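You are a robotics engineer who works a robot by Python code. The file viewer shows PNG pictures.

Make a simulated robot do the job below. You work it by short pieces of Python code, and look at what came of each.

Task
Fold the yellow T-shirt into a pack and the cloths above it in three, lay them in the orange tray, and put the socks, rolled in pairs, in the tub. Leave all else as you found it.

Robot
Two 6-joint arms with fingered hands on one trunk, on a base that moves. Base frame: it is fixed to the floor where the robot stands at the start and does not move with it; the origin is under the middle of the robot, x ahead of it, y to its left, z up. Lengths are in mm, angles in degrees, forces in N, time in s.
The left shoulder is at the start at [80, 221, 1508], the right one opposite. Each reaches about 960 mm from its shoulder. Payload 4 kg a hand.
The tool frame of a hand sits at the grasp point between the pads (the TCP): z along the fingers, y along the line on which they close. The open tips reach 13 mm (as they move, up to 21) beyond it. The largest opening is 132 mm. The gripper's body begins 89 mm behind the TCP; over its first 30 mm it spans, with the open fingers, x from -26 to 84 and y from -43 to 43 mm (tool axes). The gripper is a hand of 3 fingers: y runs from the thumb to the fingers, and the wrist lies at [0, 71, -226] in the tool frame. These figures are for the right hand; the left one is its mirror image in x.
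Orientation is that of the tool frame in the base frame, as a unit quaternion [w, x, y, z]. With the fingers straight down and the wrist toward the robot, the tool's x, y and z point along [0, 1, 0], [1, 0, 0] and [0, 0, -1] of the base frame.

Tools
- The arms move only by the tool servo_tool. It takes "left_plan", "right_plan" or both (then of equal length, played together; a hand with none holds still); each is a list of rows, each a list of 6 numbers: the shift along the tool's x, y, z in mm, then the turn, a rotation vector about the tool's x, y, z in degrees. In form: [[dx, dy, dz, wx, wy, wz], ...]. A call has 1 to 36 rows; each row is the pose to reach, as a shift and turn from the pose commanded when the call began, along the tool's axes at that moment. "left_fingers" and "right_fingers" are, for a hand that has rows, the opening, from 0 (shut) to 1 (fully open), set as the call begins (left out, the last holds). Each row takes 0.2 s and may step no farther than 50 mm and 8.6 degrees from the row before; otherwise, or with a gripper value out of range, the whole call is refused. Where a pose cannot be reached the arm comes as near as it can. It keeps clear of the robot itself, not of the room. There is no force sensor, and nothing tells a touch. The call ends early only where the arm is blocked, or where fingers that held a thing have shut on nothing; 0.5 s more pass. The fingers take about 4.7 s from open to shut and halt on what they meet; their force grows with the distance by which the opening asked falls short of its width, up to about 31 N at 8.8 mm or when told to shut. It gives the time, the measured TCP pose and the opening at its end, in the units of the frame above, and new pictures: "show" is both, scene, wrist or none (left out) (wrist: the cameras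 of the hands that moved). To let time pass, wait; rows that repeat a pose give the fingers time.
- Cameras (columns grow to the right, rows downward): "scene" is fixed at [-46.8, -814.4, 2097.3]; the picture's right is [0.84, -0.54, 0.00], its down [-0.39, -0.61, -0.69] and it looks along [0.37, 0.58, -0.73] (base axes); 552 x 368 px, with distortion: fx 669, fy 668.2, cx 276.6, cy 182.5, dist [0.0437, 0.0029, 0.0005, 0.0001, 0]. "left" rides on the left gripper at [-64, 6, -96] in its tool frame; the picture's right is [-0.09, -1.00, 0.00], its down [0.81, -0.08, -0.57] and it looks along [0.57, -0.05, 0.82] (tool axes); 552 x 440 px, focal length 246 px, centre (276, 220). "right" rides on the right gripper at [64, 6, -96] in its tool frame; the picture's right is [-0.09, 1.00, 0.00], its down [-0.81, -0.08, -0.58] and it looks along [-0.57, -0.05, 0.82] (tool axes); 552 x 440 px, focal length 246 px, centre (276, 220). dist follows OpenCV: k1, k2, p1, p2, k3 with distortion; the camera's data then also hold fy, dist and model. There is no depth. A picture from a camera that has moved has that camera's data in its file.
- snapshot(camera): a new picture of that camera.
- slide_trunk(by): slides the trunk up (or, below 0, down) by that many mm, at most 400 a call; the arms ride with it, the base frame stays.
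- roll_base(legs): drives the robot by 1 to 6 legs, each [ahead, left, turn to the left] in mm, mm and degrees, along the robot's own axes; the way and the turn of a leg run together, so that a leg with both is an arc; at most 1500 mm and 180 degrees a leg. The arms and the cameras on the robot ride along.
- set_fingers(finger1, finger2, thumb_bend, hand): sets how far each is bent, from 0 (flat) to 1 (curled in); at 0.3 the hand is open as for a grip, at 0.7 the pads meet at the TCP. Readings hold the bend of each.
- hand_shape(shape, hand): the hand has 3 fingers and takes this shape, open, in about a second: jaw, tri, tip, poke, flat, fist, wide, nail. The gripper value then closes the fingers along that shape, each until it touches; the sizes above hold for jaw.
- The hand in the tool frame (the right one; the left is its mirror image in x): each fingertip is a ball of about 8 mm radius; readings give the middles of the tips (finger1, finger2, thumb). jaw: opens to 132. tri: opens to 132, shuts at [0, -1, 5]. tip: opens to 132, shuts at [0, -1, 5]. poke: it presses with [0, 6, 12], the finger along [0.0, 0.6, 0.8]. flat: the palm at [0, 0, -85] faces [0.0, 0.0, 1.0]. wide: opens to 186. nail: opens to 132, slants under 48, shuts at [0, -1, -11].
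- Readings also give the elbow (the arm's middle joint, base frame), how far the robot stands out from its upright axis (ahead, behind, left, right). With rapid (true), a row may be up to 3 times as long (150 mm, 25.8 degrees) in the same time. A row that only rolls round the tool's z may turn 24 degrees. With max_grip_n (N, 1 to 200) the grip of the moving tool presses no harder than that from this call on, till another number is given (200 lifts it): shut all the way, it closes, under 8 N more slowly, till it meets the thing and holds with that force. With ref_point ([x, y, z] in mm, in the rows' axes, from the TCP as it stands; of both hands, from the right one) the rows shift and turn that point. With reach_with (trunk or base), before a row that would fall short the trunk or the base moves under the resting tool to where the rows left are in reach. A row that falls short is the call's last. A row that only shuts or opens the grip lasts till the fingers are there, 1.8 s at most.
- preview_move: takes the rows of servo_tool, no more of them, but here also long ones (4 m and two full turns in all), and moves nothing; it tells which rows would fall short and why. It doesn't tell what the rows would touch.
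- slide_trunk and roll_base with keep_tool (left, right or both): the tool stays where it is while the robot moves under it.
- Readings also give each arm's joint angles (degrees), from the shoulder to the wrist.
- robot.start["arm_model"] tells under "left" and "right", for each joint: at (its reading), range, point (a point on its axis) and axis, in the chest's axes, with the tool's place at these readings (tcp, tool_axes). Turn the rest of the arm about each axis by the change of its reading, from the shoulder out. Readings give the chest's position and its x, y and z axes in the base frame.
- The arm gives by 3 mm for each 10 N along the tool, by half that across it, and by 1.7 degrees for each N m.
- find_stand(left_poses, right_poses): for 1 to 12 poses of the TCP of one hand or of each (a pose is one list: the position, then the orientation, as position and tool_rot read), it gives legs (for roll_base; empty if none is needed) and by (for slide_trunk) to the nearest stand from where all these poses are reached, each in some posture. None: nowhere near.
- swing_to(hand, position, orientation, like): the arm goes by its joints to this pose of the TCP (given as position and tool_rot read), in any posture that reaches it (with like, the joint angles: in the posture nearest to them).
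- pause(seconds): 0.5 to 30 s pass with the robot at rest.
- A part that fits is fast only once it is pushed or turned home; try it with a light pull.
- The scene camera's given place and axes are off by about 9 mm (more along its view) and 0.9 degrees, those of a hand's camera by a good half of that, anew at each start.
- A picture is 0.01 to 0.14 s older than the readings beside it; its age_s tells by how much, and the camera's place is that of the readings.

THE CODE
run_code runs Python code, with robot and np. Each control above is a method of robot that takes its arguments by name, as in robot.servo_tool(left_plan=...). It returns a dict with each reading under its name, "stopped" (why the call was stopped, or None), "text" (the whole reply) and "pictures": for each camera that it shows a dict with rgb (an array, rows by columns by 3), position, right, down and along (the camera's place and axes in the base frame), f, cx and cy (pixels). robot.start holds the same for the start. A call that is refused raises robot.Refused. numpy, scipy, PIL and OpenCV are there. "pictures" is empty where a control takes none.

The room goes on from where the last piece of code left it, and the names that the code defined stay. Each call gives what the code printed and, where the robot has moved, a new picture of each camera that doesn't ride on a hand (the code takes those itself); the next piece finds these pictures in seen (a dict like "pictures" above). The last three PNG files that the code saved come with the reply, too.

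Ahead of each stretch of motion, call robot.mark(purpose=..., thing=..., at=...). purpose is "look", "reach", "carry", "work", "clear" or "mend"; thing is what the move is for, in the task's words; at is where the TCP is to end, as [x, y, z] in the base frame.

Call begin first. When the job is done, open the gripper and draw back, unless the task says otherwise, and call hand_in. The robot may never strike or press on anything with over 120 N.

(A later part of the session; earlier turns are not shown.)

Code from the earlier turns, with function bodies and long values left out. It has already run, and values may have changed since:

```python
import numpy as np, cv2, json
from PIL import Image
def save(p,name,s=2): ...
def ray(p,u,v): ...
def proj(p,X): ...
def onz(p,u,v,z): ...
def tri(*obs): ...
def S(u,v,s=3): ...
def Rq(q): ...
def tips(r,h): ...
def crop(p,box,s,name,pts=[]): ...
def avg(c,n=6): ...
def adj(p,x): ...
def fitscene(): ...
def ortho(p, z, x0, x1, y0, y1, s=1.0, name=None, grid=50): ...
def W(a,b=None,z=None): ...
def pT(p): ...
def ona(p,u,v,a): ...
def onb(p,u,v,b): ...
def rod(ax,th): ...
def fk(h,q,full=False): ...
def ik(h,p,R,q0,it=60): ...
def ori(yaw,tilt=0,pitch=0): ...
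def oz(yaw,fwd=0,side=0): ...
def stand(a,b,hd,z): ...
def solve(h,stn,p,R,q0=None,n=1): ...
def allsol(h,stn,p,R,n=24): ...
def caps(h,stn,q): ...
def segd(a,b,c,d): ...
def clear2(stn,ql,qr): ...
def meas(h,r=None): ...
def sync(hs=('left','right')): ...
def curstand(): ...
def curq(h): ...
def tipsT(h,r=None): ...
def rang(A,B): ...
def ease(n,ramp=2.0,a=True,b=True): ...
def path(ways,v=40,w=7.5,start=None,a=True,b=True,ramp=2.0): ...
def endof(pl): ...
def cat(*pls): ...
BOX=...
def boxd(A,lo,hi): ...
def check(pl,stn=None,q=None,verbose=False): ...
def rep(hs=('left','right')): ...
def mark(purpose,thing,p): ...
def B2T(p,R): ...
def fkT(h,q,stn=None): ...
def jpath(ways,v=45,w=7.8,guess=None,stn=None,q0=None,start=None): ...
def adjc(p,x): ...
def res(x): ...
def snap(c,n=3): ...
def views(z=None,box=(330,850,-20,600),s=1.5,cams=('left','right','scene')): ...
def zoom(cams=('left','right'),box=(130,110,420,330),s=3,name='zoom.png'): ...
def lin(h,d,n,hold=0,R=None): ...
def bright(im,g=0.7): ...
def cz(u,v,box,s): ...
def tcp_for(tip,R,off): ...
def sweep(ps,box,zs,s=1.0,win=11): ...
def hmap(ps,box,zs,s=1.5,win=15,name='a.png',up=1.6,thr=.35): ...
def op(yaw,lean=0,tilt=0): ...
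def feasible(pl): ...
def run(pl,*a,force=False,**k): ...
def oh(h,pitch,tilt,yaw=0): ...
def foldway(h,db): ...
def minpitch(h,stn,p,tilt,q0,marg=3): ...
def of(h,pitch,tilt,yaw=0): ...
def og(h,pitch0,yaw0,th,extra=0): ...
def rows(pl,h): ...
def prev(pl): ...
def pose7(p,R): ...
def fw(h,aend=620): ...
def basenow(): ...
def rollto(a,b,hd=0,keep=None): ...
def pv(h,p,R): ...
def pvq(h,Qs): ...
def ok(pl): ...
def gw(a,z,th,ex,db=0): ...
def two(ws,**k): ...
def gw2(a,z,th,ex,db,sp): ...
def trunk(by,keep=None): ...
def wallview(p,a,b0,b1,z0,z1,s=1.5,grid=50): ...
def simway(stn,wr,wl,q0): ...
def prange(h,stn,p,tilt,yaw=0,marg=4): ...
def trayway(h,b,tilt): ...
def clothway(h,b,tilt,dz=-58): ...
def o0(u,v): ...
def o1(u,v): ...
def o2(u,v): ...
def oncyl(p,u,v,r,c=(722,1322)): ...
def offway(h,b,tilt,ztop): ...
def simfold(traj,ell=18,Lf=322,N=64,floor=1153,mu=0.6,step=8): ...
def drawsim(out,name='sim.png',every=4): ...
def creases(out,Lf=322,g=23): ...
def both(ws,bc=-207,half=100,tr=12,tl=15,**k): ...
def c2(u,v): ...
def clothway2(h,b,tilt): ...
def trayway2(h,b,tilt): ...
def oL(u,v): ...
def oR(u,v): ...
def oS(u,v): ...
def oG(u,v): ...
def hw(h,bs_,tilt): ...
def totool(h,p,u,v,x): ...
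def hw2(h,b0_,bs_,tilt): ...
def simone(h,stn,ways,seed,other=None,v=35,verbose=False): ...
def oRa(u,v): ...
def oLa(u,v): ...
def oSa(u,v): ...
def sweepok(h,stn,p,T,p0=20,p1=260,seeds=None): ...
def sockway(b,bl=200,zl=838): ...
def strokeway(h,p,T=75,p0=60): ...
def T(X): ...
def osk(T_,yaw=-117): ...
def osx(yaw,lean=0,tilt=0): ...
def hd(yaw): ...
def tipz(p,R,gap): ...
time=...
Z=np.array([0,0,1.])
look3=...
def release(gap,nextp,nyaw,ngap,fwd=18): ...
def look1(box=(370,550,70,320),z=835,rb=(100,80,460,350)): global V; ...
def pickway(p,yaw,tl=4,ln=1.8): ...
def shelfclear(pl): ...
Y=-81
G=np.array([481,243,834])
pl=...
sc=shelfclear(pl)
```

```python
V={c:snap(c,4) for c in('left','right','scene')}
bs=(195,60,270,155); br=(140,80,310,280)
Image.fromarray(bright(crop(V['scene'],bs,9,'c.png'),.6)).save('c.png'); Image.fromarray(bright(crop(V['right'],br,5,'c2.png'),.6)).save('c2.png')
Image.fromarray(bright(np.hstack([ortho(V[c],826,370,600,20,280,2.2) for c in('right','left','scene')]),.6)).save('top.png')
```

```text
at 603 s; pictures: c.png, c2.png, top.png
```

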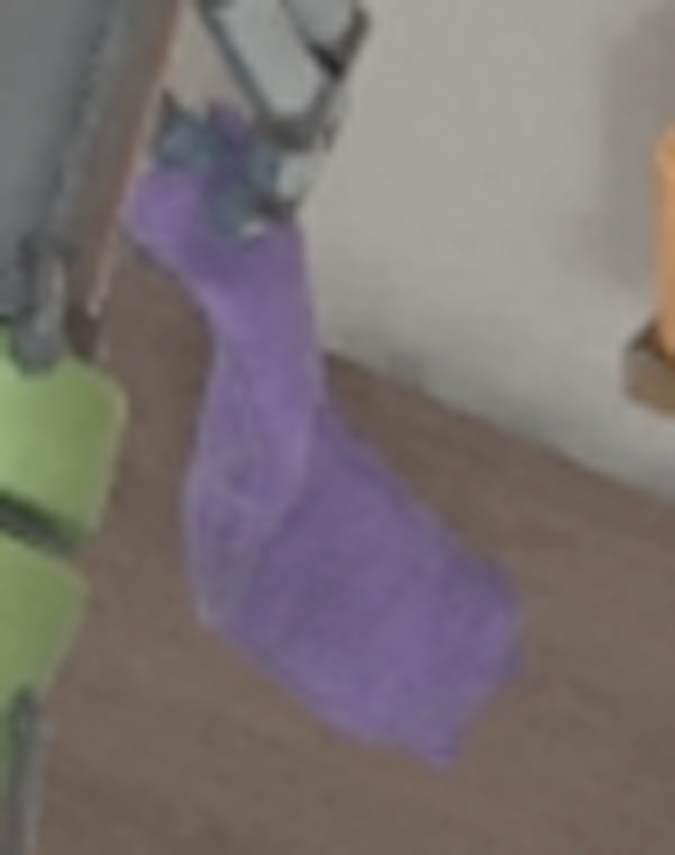

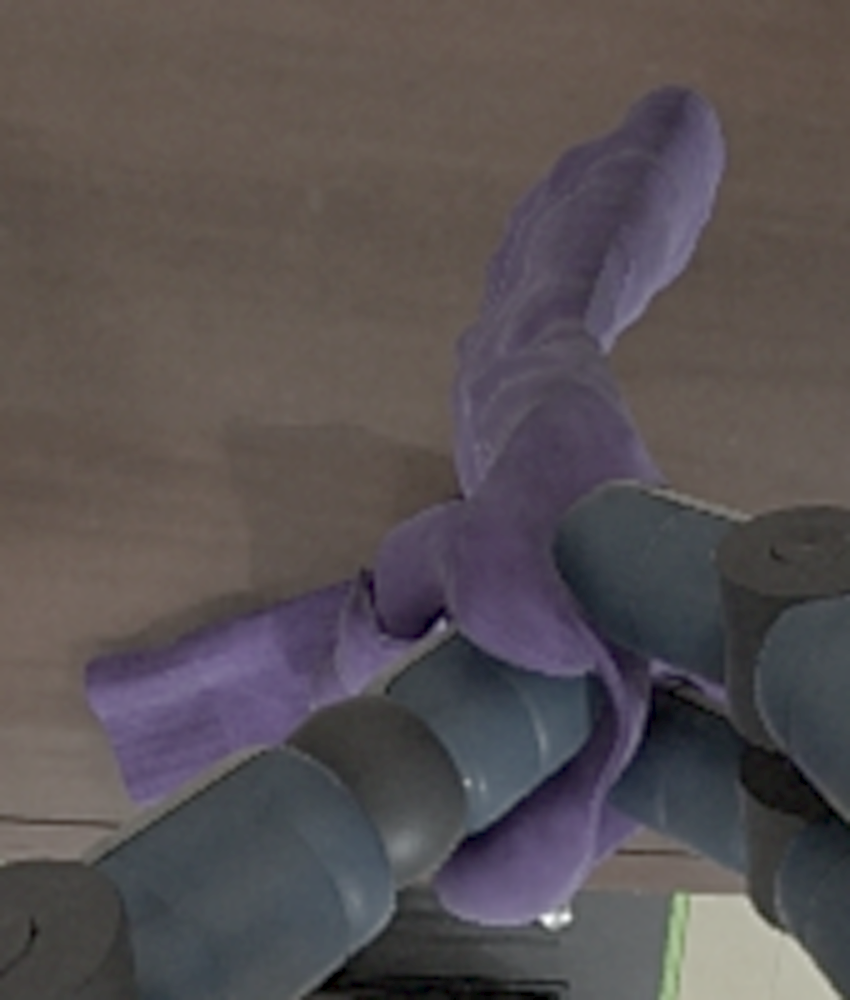

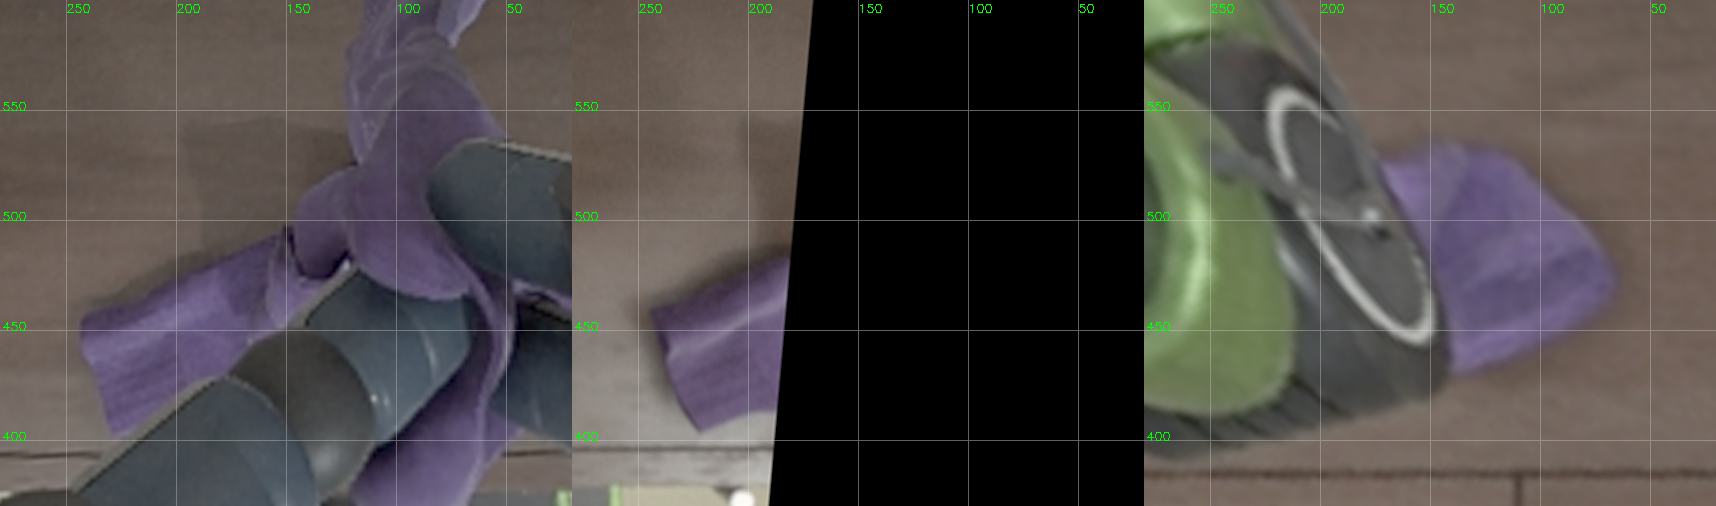

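```python
V={c:snap(c,3) for c in('left','right','scene')}
Image.fromarray(bright(np.hstack([V['right']['rgb'],V['left']['rgb']]))).resize((1656,660),Image.LANCZOS).save('hands.png')
Image.fromarray(bright(V['scene']['rgb'])).resize((1380,920),Image.LANCZOS).save('scene.png')
Image.fromarray(bright(np.hstack([ortho(V[c],825,370,680,0,340,1.6) for c in('right','left','scene')]))).save('top.png')
print(meas('right'),meas('left'))
```

```text
(array([ 569.8,   89.6, 1135.8]), array([[ 0.9,  0.2,  0.3],
       [ 0.2, -1. , -0.1],
       [ 0.2,  0.1, -1. ]])) (array([ 597.7,  479.9, 1053.8]), array([[-0.8,  0.3,  0.5],
       [ 0.3,  0.9,  0. ],
       [-0.4,  0.2, -0.9]]))
at 603 s; pictures: hands.png, scene.png, top.png
```

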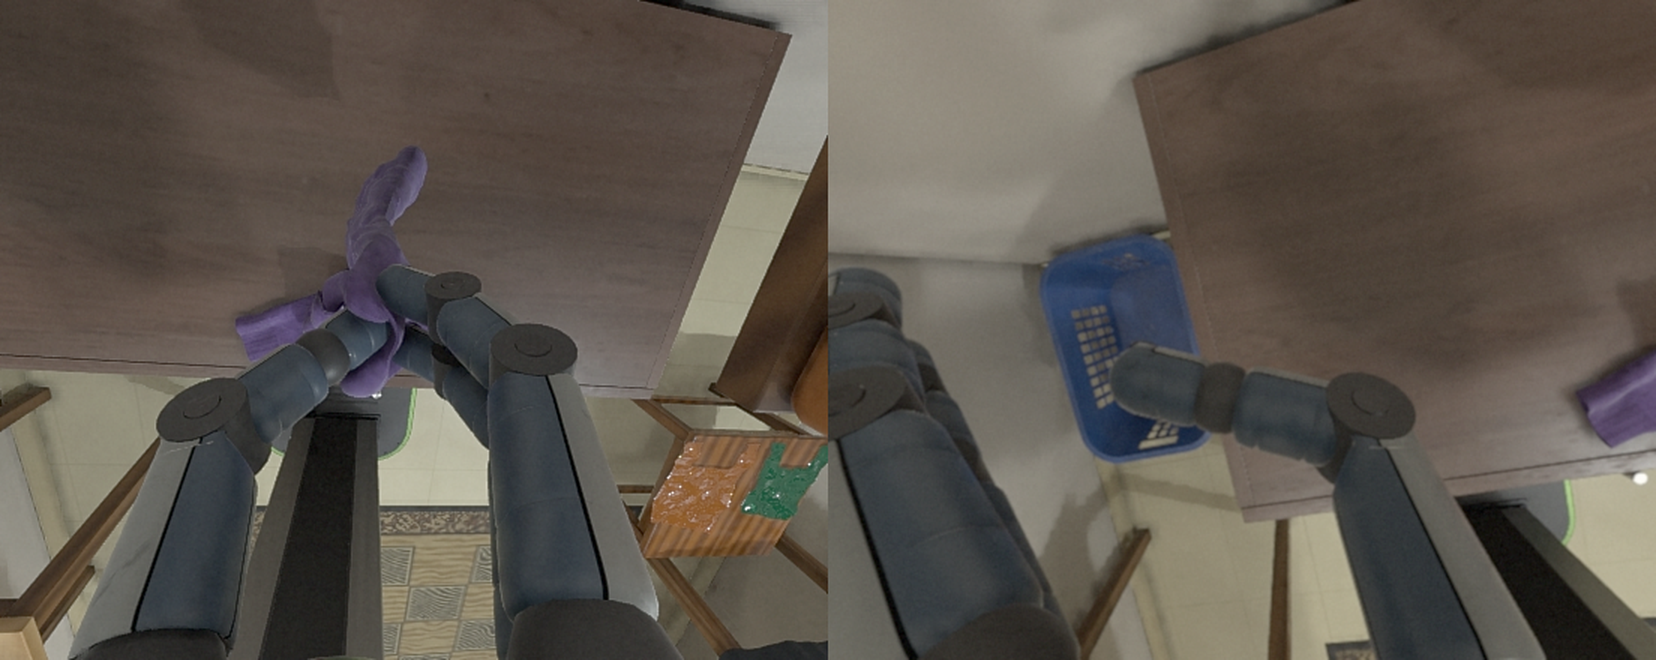

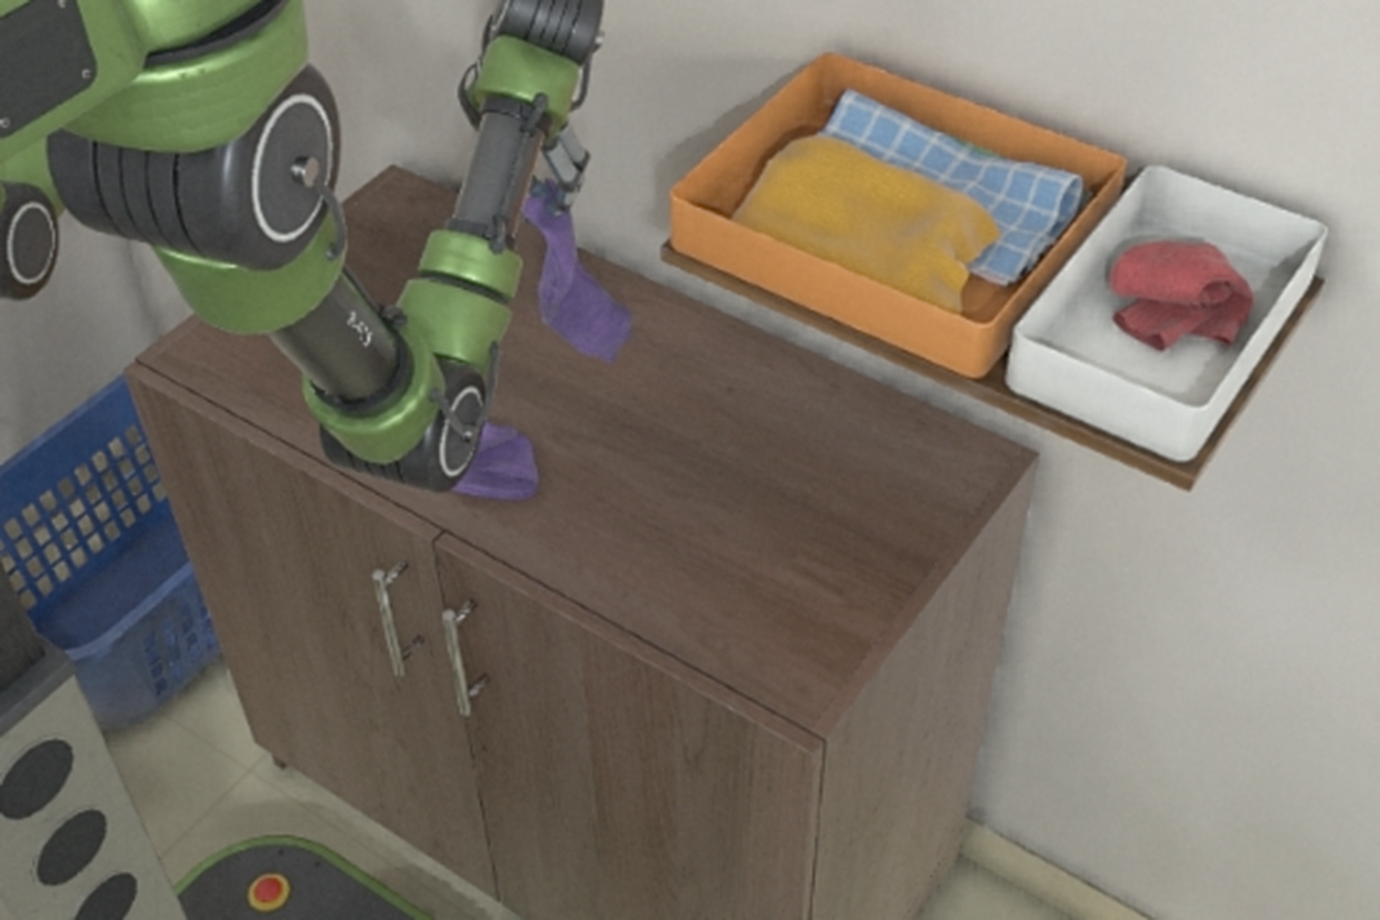

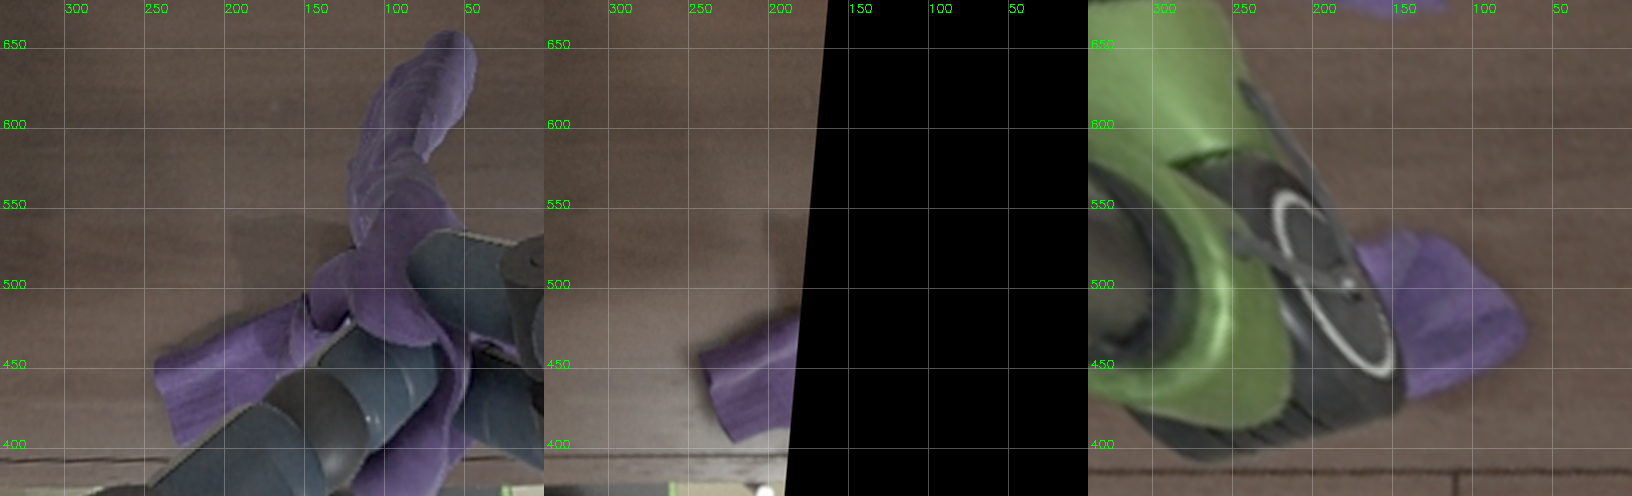

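```python
A_=crop(V['scene'],(190,55,280,165),8,'c.png'); B_=crop(V['right'],(200,80,320,300),4,'c.png')
Image.fromarray(bright(np.hstack([A_,B_]))).save('c.png')
for s_,r_ in [((252,128),(276,99)),((245,143),(280,125)),((245,143),(276,99)),((217,122),(245,170))]:
    print(s_,r_,tri((V['scene'],*s_),(V['right'],*r_)))
```

```text
(252, 128) (276, 99) (array([648.2,  67.2, 931.1]), [1.8, 1.8])
(245, 143) (280, 125) (array([616.6,  60.4, 908. ]), [4.3, 4.3])
(245, 143) (276, 99) (array([643.1,  72.1, 884. ]), [12.1, 12.1])
(217, 122) (245, 170) (array([567.1, 103.2, 994.3]), [5.7, 5.7])
at 603 s; pictures: c.png
```

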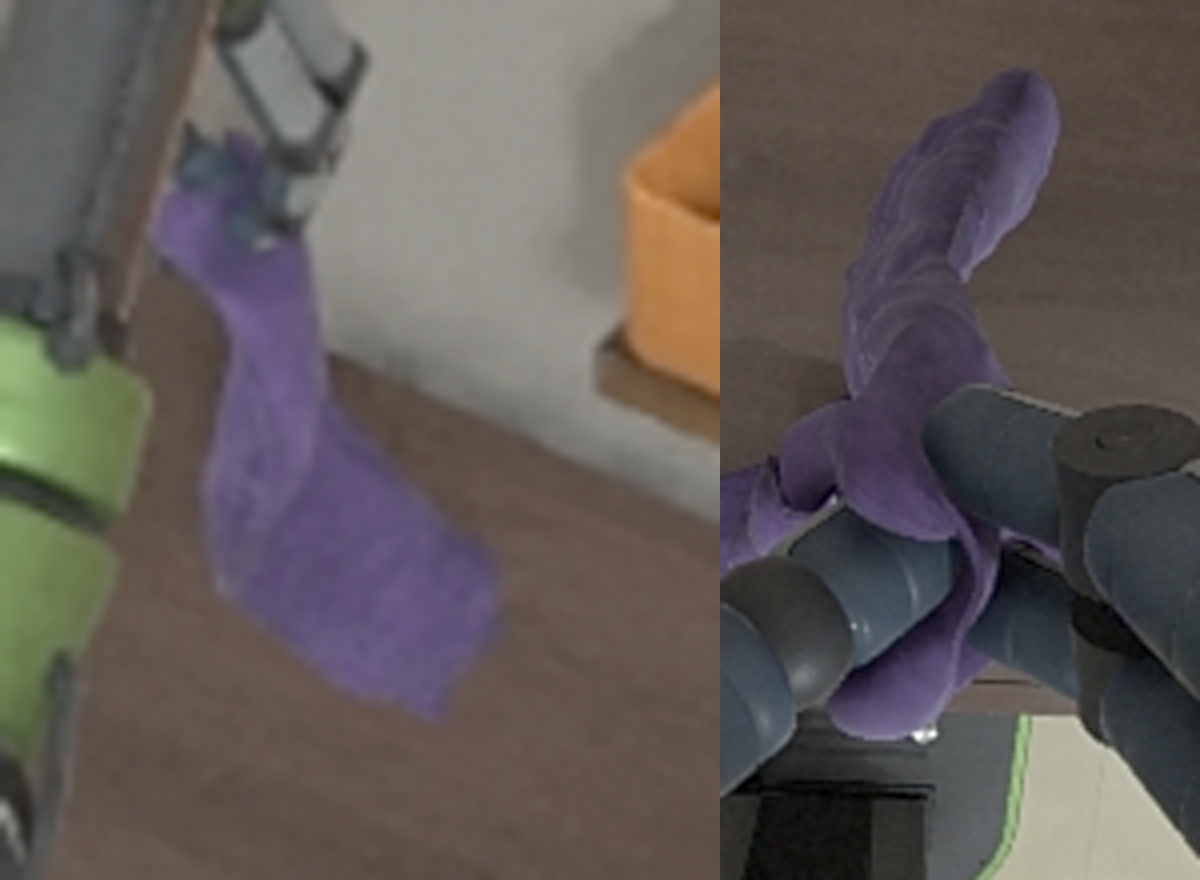

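```python
print(BOX)
wy=[((566,52,1092),osx(-68,20,18)),((558,34,1060),osx(-62,24,18)),((531,74,1028),osx(-60,22,14)),((503,115,978),osx(-62,18,10)),((478,154,928),osx(-64,14,6)),((459,182,882),osx(-65,10,3))]
pl=path({'right':wy},v=[22,18,24,26,24,18],w=6)
check(pl); print(shelfclear(pl), ok(pl))
```

```text
{'shelf': ([545, -548, 1125], [835, -45, 1152]), 'trayfront': ([549, -537, 1150], [556, -53, 1212]), 'wall': ([826, -2000, 0], [1000, 2000, 3000]), 'top': ([360, -335, 0], [826, 562, 820]), 'rail': ([705, 5, 1310], [826, 770, 1336]), 'trayleft': ([555, -60, 1150], [822, -53, 1211]), 'trayright': ([555, -382, 1150], [822, -357, 1212]), 'tubfront': ([553, -537, 1150], [562, -374, 1212]), 'tubback': ([813, -537, 1150], [826, -374, 1212]), 'tubright': ([553, -538, 1150], [822, -529, 1212])}
rows 18 {'right': [0.0, 0.0, 7.2, 6.5]} arms 221 {'shelf': (56, 'r', 5, 4), 'trayfront': (50, 'r', 3, 5), 'wall': (203, 'r', 6, 0), 'top': (130, 'r', 4, 17), 'rail': (102, 'r', 6, 0), 'trayleft': (55, 'r', 3, 5), 'trayright': (320, 'r', 3, 5), 'tubfront': (336, 'r', 3, 5), 'tubback': (447, 'r', 3, 4), 'tubright': (488, 'r', 3, 5)}
   q {'right': [-31.0, 9.0, 77.0, 30.0, -81.0, 91.0]}
50 True
at 603 s; pictures: scene
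```

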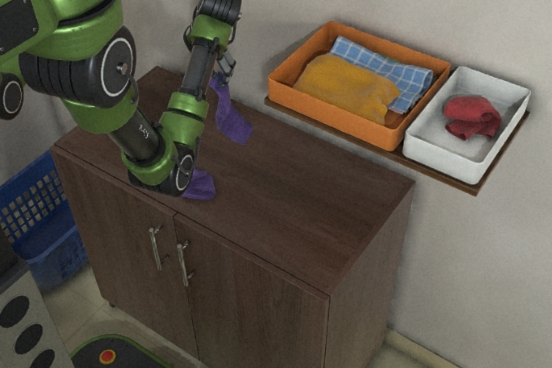

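```python
wy=[((568,50,1092),osx(-68,18,16)),((563,26,1060),osx(-60,20,16)),((533,72,1028),osx(-58,20,13)),((503,115,978),osx(-60,18,10)),((478,154,928),osx(-63,14,6)),((459,182,884),osx(-65,10,3))]
pl=path({'right':wy},v=[22,16,22,26,24,18],w=6)
check(pl); print(shelfclear(pl))
mark('carry','purple sock',(446,201,839))
if ok(pl): run(pl)
look3(box=(390,660,-20,280),z=828)
```

```text
rows 19 {'right': [0.0, 0.0, 6.5, 6.2]} arms 221 {'shelf': (45, 'r', 5, 5), 'trayfront': (33, 'r', 3, 6), 'wall': (202, 'r', 6, 0), 'top': (132, 'r', 4, 18), 'rail': (102, 'r', 6, 0), 'trayleft': (36, 'r', 3, 6), 'trayright': (298, 'r', 3, 5), 'tubfront': (315, 'r', 3, 5), 'tubback': (420, 'r', 3, 5), 'tubright': (467, 'r', 3, 5)}
   q {'right': [-31.0, 8.0, 78.0, 30.0, -81.0, 91.0]}
33
t 607.6 right [459.  182.1 884.6] err [0.  0.1 0.6] 0.2 gap 0.0 tips [[11.3, 4.5, 6.3], [-12.4, 4.2, 4.8], [0.3, -8.3, 3.5]] tipz [879.8 880.  879.7]
at 608 s; pictures: scene, c.png, top.png
```

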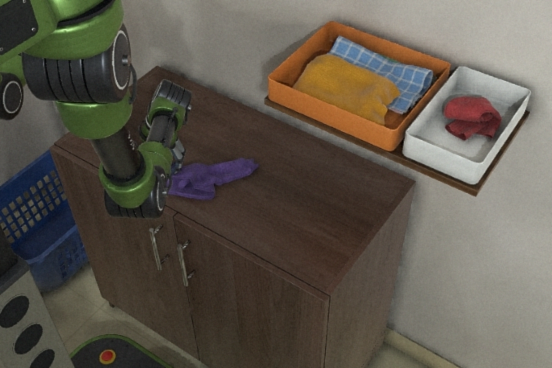

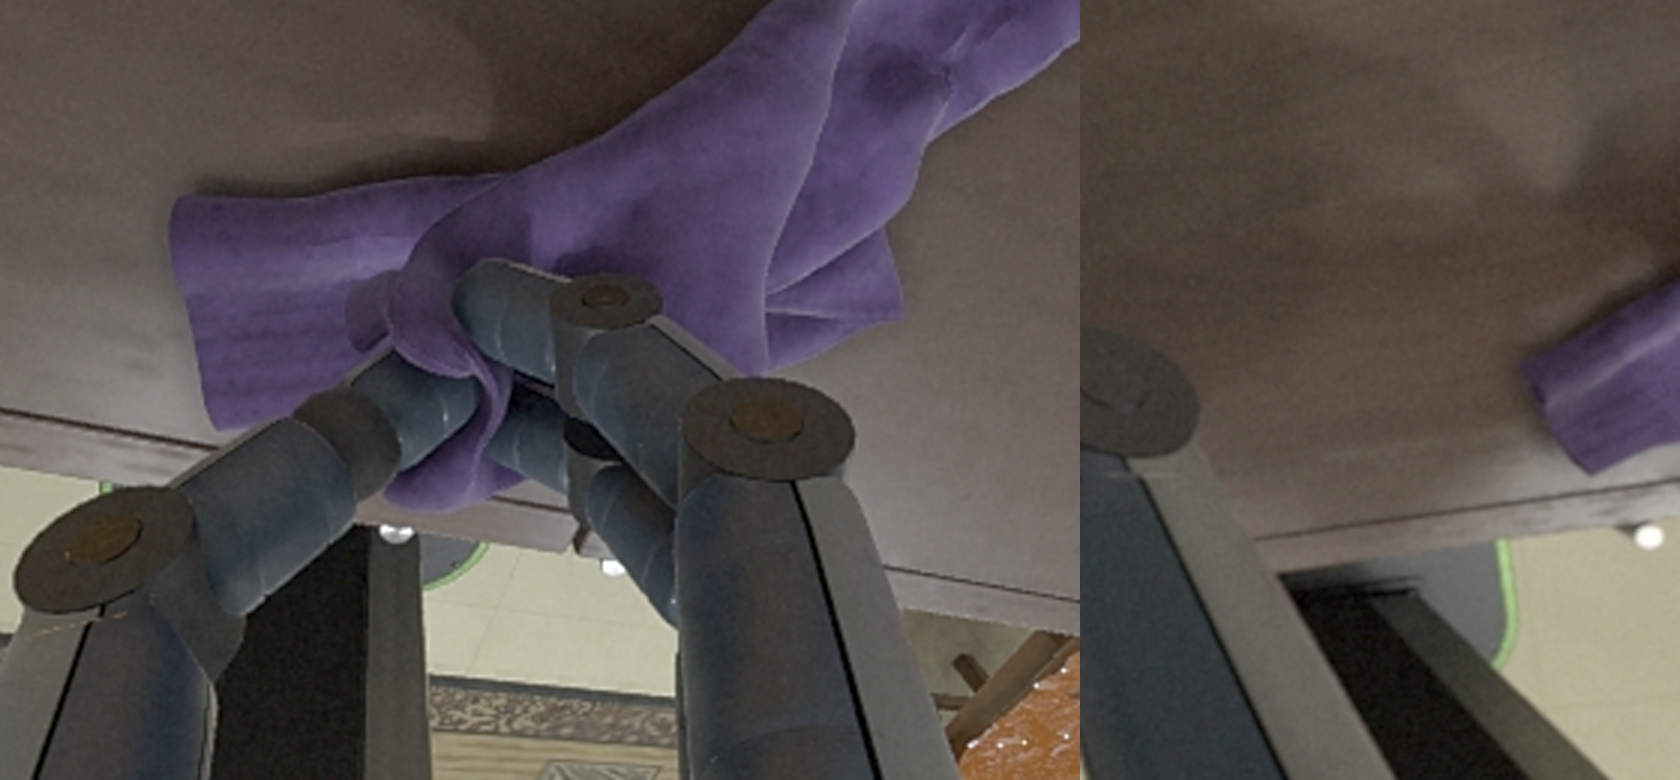

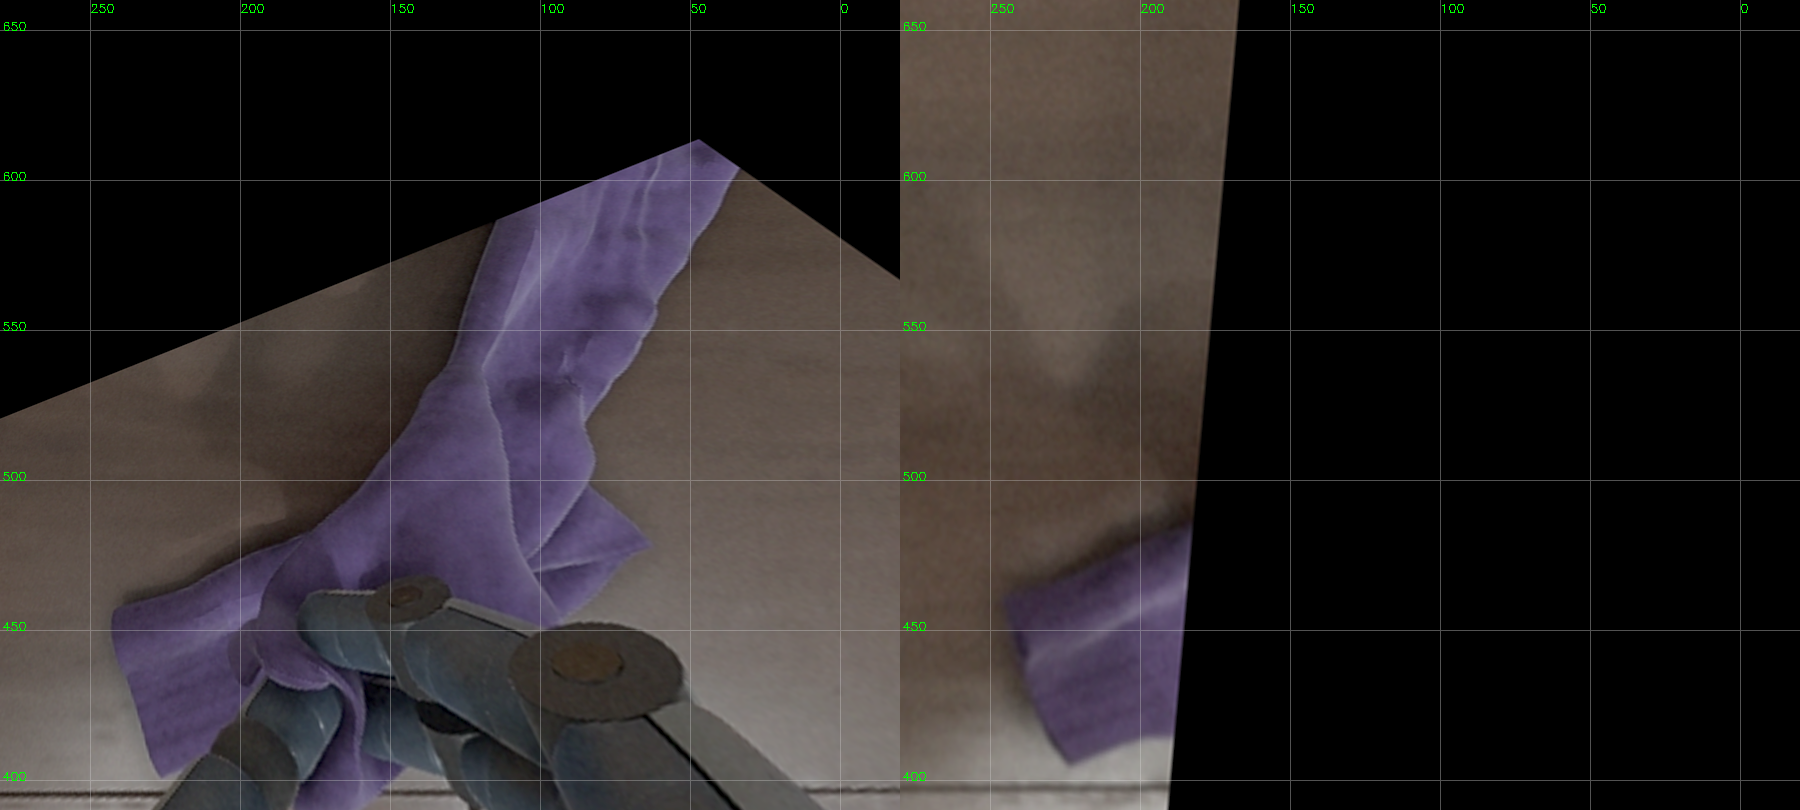

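```python
Image.fromarray(bright(V['right']['rgb'])).resize((1380,1100),Image.LANCZOS).save('c.png')
Image.fromarray(bright(ortho(V['scene'],828,390,700,-30,280,3))).save('top.png')
print(V['right']['position'])
```

```text
[515.1 212.9 989.1]
at 608 s; pictures: c.png, top.png
```

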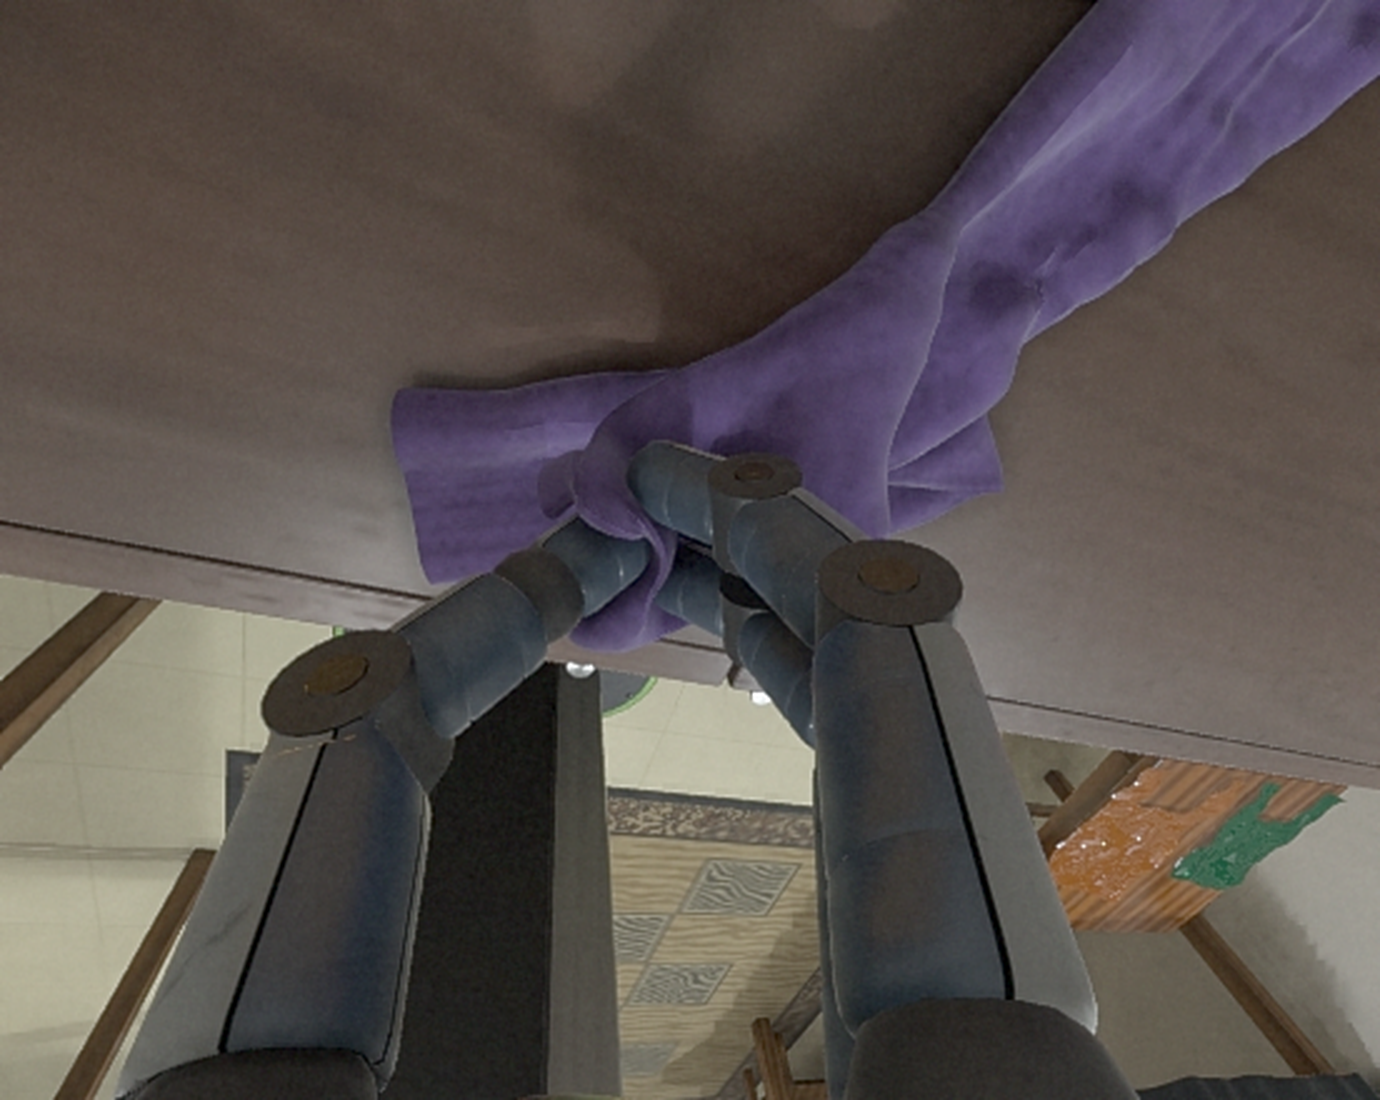

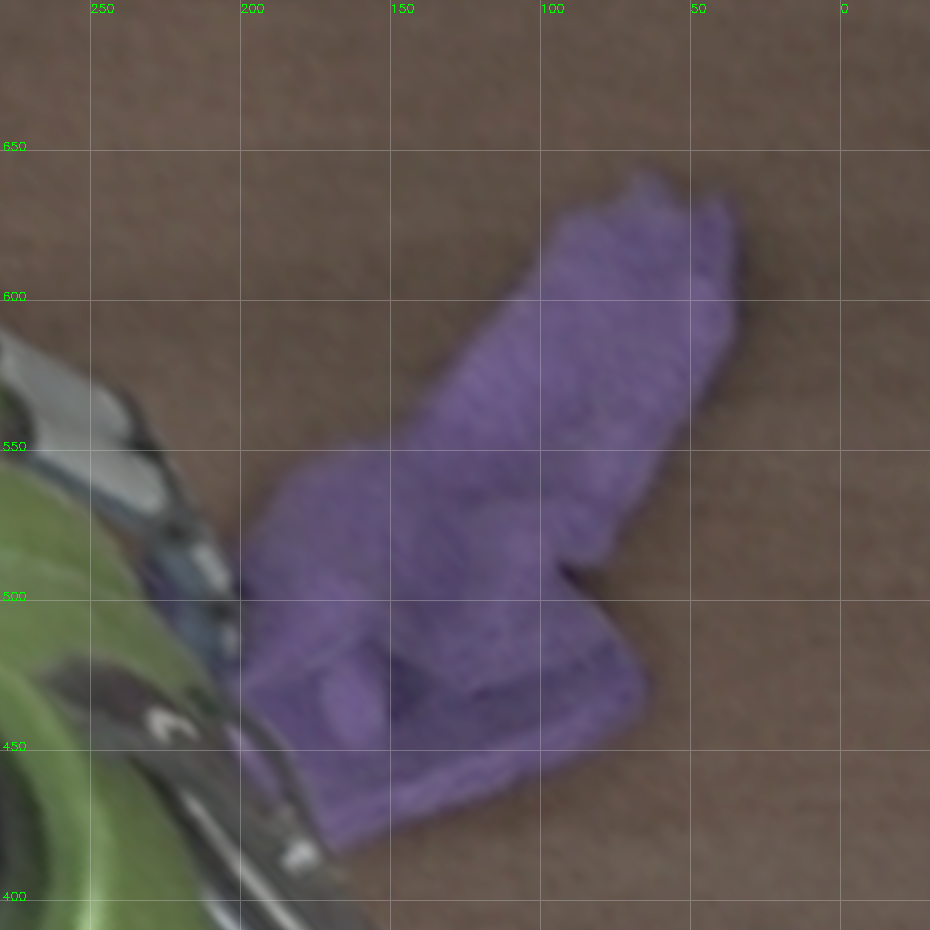

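```python
R=osx(-65,2,2)
wy=[((446,203,868),osx(-65,6,2)),((440,213,854),osx(-65,3,2)),((445,202,840),R)]
pl=path({'right':wy},v=[14,10,8],w=6); check(pl)
mark('carry','purple sock',(445,202,840))
if ok(pl): run(pl)
mark('work','purple socks',(445,202,840))
run({'right':lin('right',[0,0,0],1,0)},fr=38/132)
look3(box=(390,600,60,280),z=830)
```

```text
rows 8 {'right': [0.0, 0.0, 34.0, 2.1]} arms 218 {'shelf': (146, 'r', 3, 0), 'trayfront': (159, 'r', 3, 0), 'wall': (299, 'r', 6, 0), 'top': (90, 'r', 4, 7), 'rail': (265, 'r', 3, 0), 'trayleft': (161, 'r', 3, 0), 'trayright': (421, 'r', 1, 7), 'tubfront': (434, 'r', 1, 7), 'tubback': (563, 'r', 3, 7), 'tubright': (566, 'r', 1, 7)}
   q {'right': [-30.0, 11.0, 66.0, 39.0, -75.0, 84.0]}
t 610.2 right [444.4 202.2 841.6] err [-0.6  0.2  1.6] 0.4 gap 0.0 tips [[11.3, 4.5, 6.3], [-12.4, 4.2, 4.8], [0.3, -8.3, 3.5]] tipz [835.9 836.6 837.8]
t 611.4 right [444.5 201.9 841.1] err [-0.5 -0.1  1.1] 0.4 gap 38.4 tips [[11.2, 27.2, 4.7], [-12.1, 26.8, 5.4], [0.3, -29.2, 3.4]] tipz [837.9 836.4 836.5]
at 611 s; pictures: scene, c.png, top.png
```

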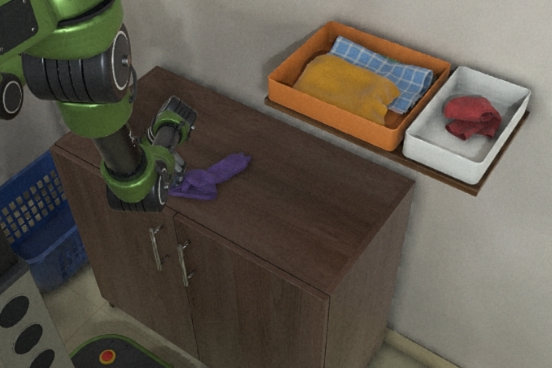

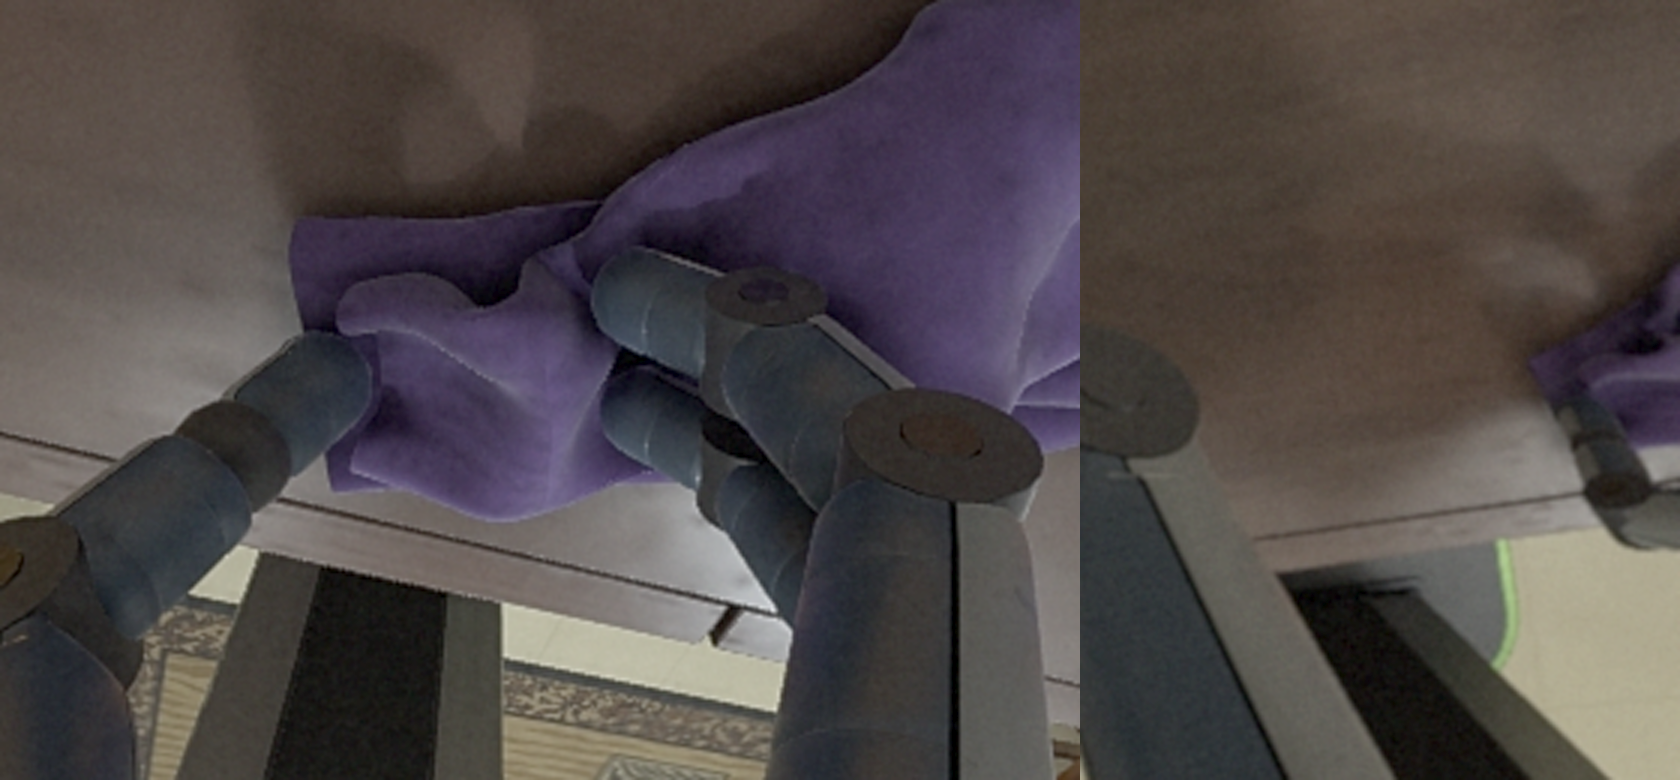

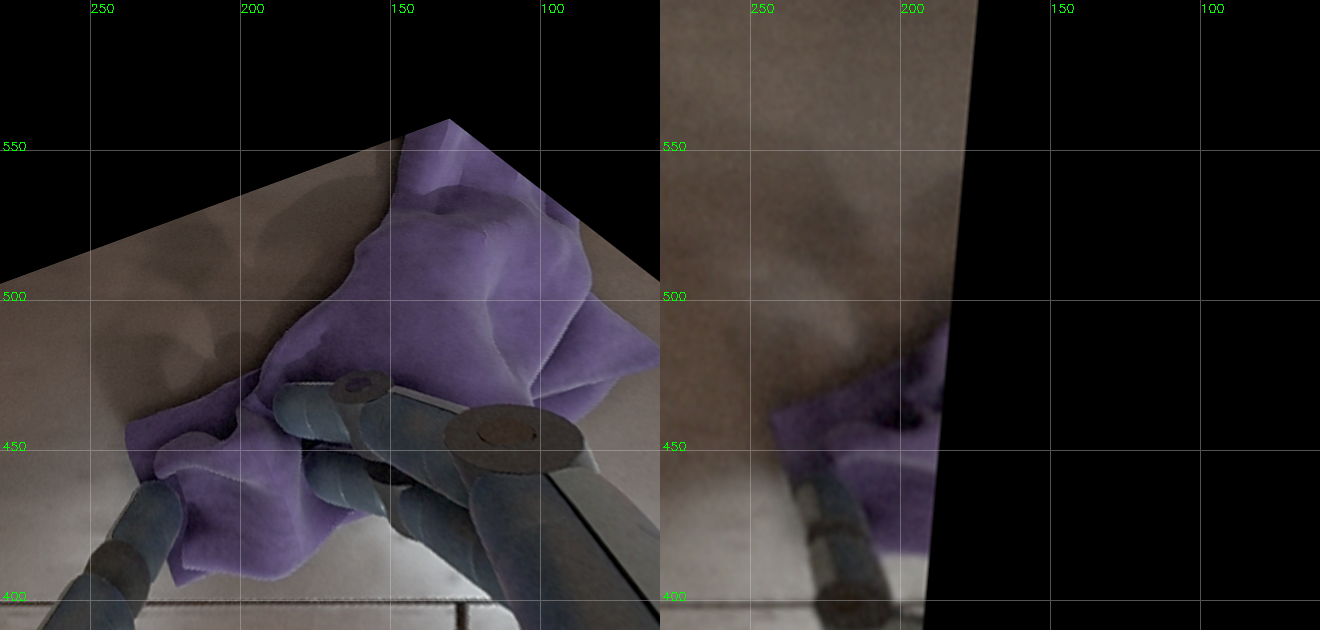

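```python
R=osx(-65,3.5,1); p=np.array([446.8,197.6,833.7])
print(tipz(p,R,38))
mark('reach','purple socks',p)
pl=path({'right':[(p,R)]},v=5,w=5)
run(pl)
mark('work','purple socks',p)
run({'right':lin('right',[0,0,0],1,0)},fr=0,max_grip_n=200)
look3(box=(390,600,60,280),z=830)
```

```text
[[469.3 178.  830.6]
 [447.5 167.9 830.1]
 [435.4 222.3 828. ]]
t 612.5 right [447.2 199.  837.3] err [0.4 1.4 3.6] 0.4 gap 38.4 tips [[11.2, 27.2, 4.7], [-12.1, 26.8, 5.4], [0.3, -29.2, 3.4]] tipz [834.4 833.1 832.3]
t 615.1 right [448.3 197.6 837.1] err [ 1.5 -0.   3.4] 0.3 gap 0.0 tips [[11.9, 6.2, 5.9], [-12.1, 7.0, 5.0], [0.2, -6.5, 4.9]] tipz [831.9 832.3 831.8]
at 616 s; pictures: scene, c.png, top.png
```

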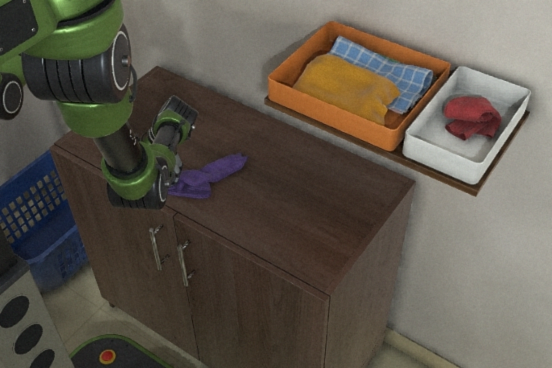

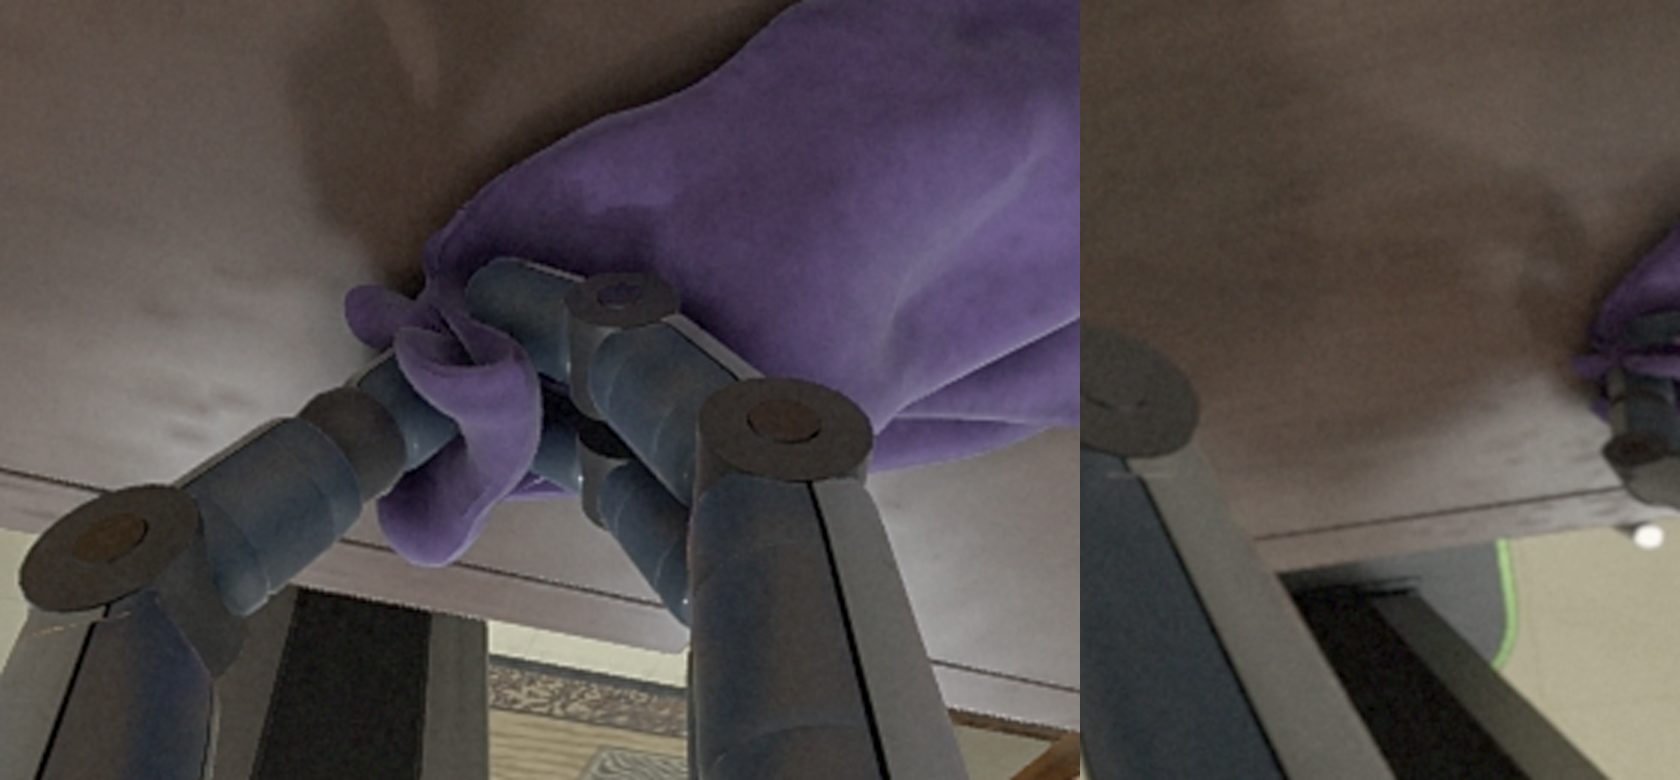

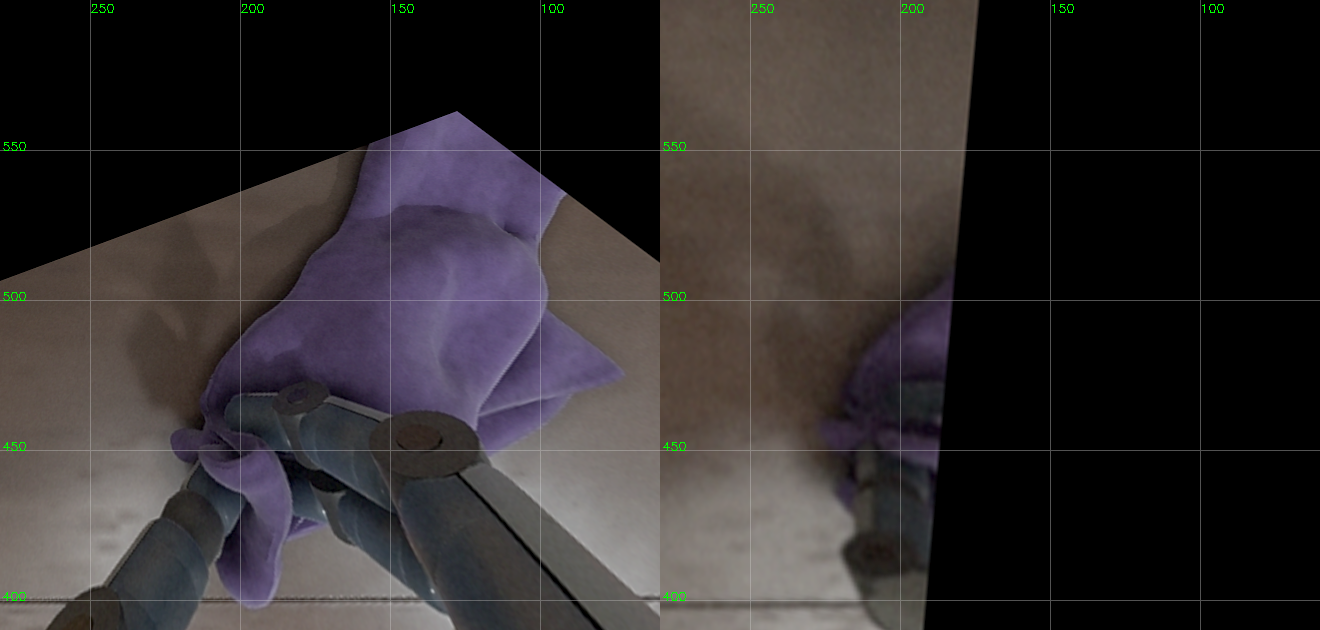

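```python
wy=[((455,185,880),osx(-66,4,2)),((485,160,980),osx(-70,6,8)),((510,165,1080),osx(-76,6,12)),((515,200,1140),osx(-80,4,14))]
pl=path({'right':wy},v=[20,30,30,26],w=6); check(pl); print(shelfclear(pl))
mark('work','purple socks',wy[-1][0])
if ok(pl): run(pl)
V={c:snap(c,3) for c in('left','right','scene')}
Image.fromarray(bright(np.hstack([V['right']['rgb'],V['left']['rgb']]))).resize((1656,660),Image.LANCZOS).save('hands.png')
Image.fromarray(bright(crop(V['scene'],(100,30,330,230),5,'c.png'))).save('c.png')
```

```text
rows 14 {'right': [0.0, 0.0, 15.2, 5.9]} arms 199 {'shelf': (103, 'r', 3, 5), 'trayfront': (107, 'r', 3, 7), 'wall': (252, 'r', 6, 12), 'top': (90, 'r', 4, 0), 'rail': (141, 'r', 6, 13), 'trayleft': (109, 'r', 3, 7), 'trayright': (401, 'r', 1, 9), 'tubfront': (414, 'r', 1, 9), 'tubback': (518, 'r', 3, 7), 'tubright': (548, 'r', 1, 7)}
   q {'right': [-28.0, 15.0, 111.0, 31.0, -100.0, 115.0]}
103
t 619.3 right [ 514.   200.  1140.7] err [-1.  -0.   0.7] 0.3 gap 0.0 tips [[11.9, 6.2, 5.9], [-12.1, 7.0, 5.0], [0.3, -7.2, 3.1]] tipz [1138.3 1133.5 1137.2]
at 620 s; pictures: scene, hands.png, c.png
```

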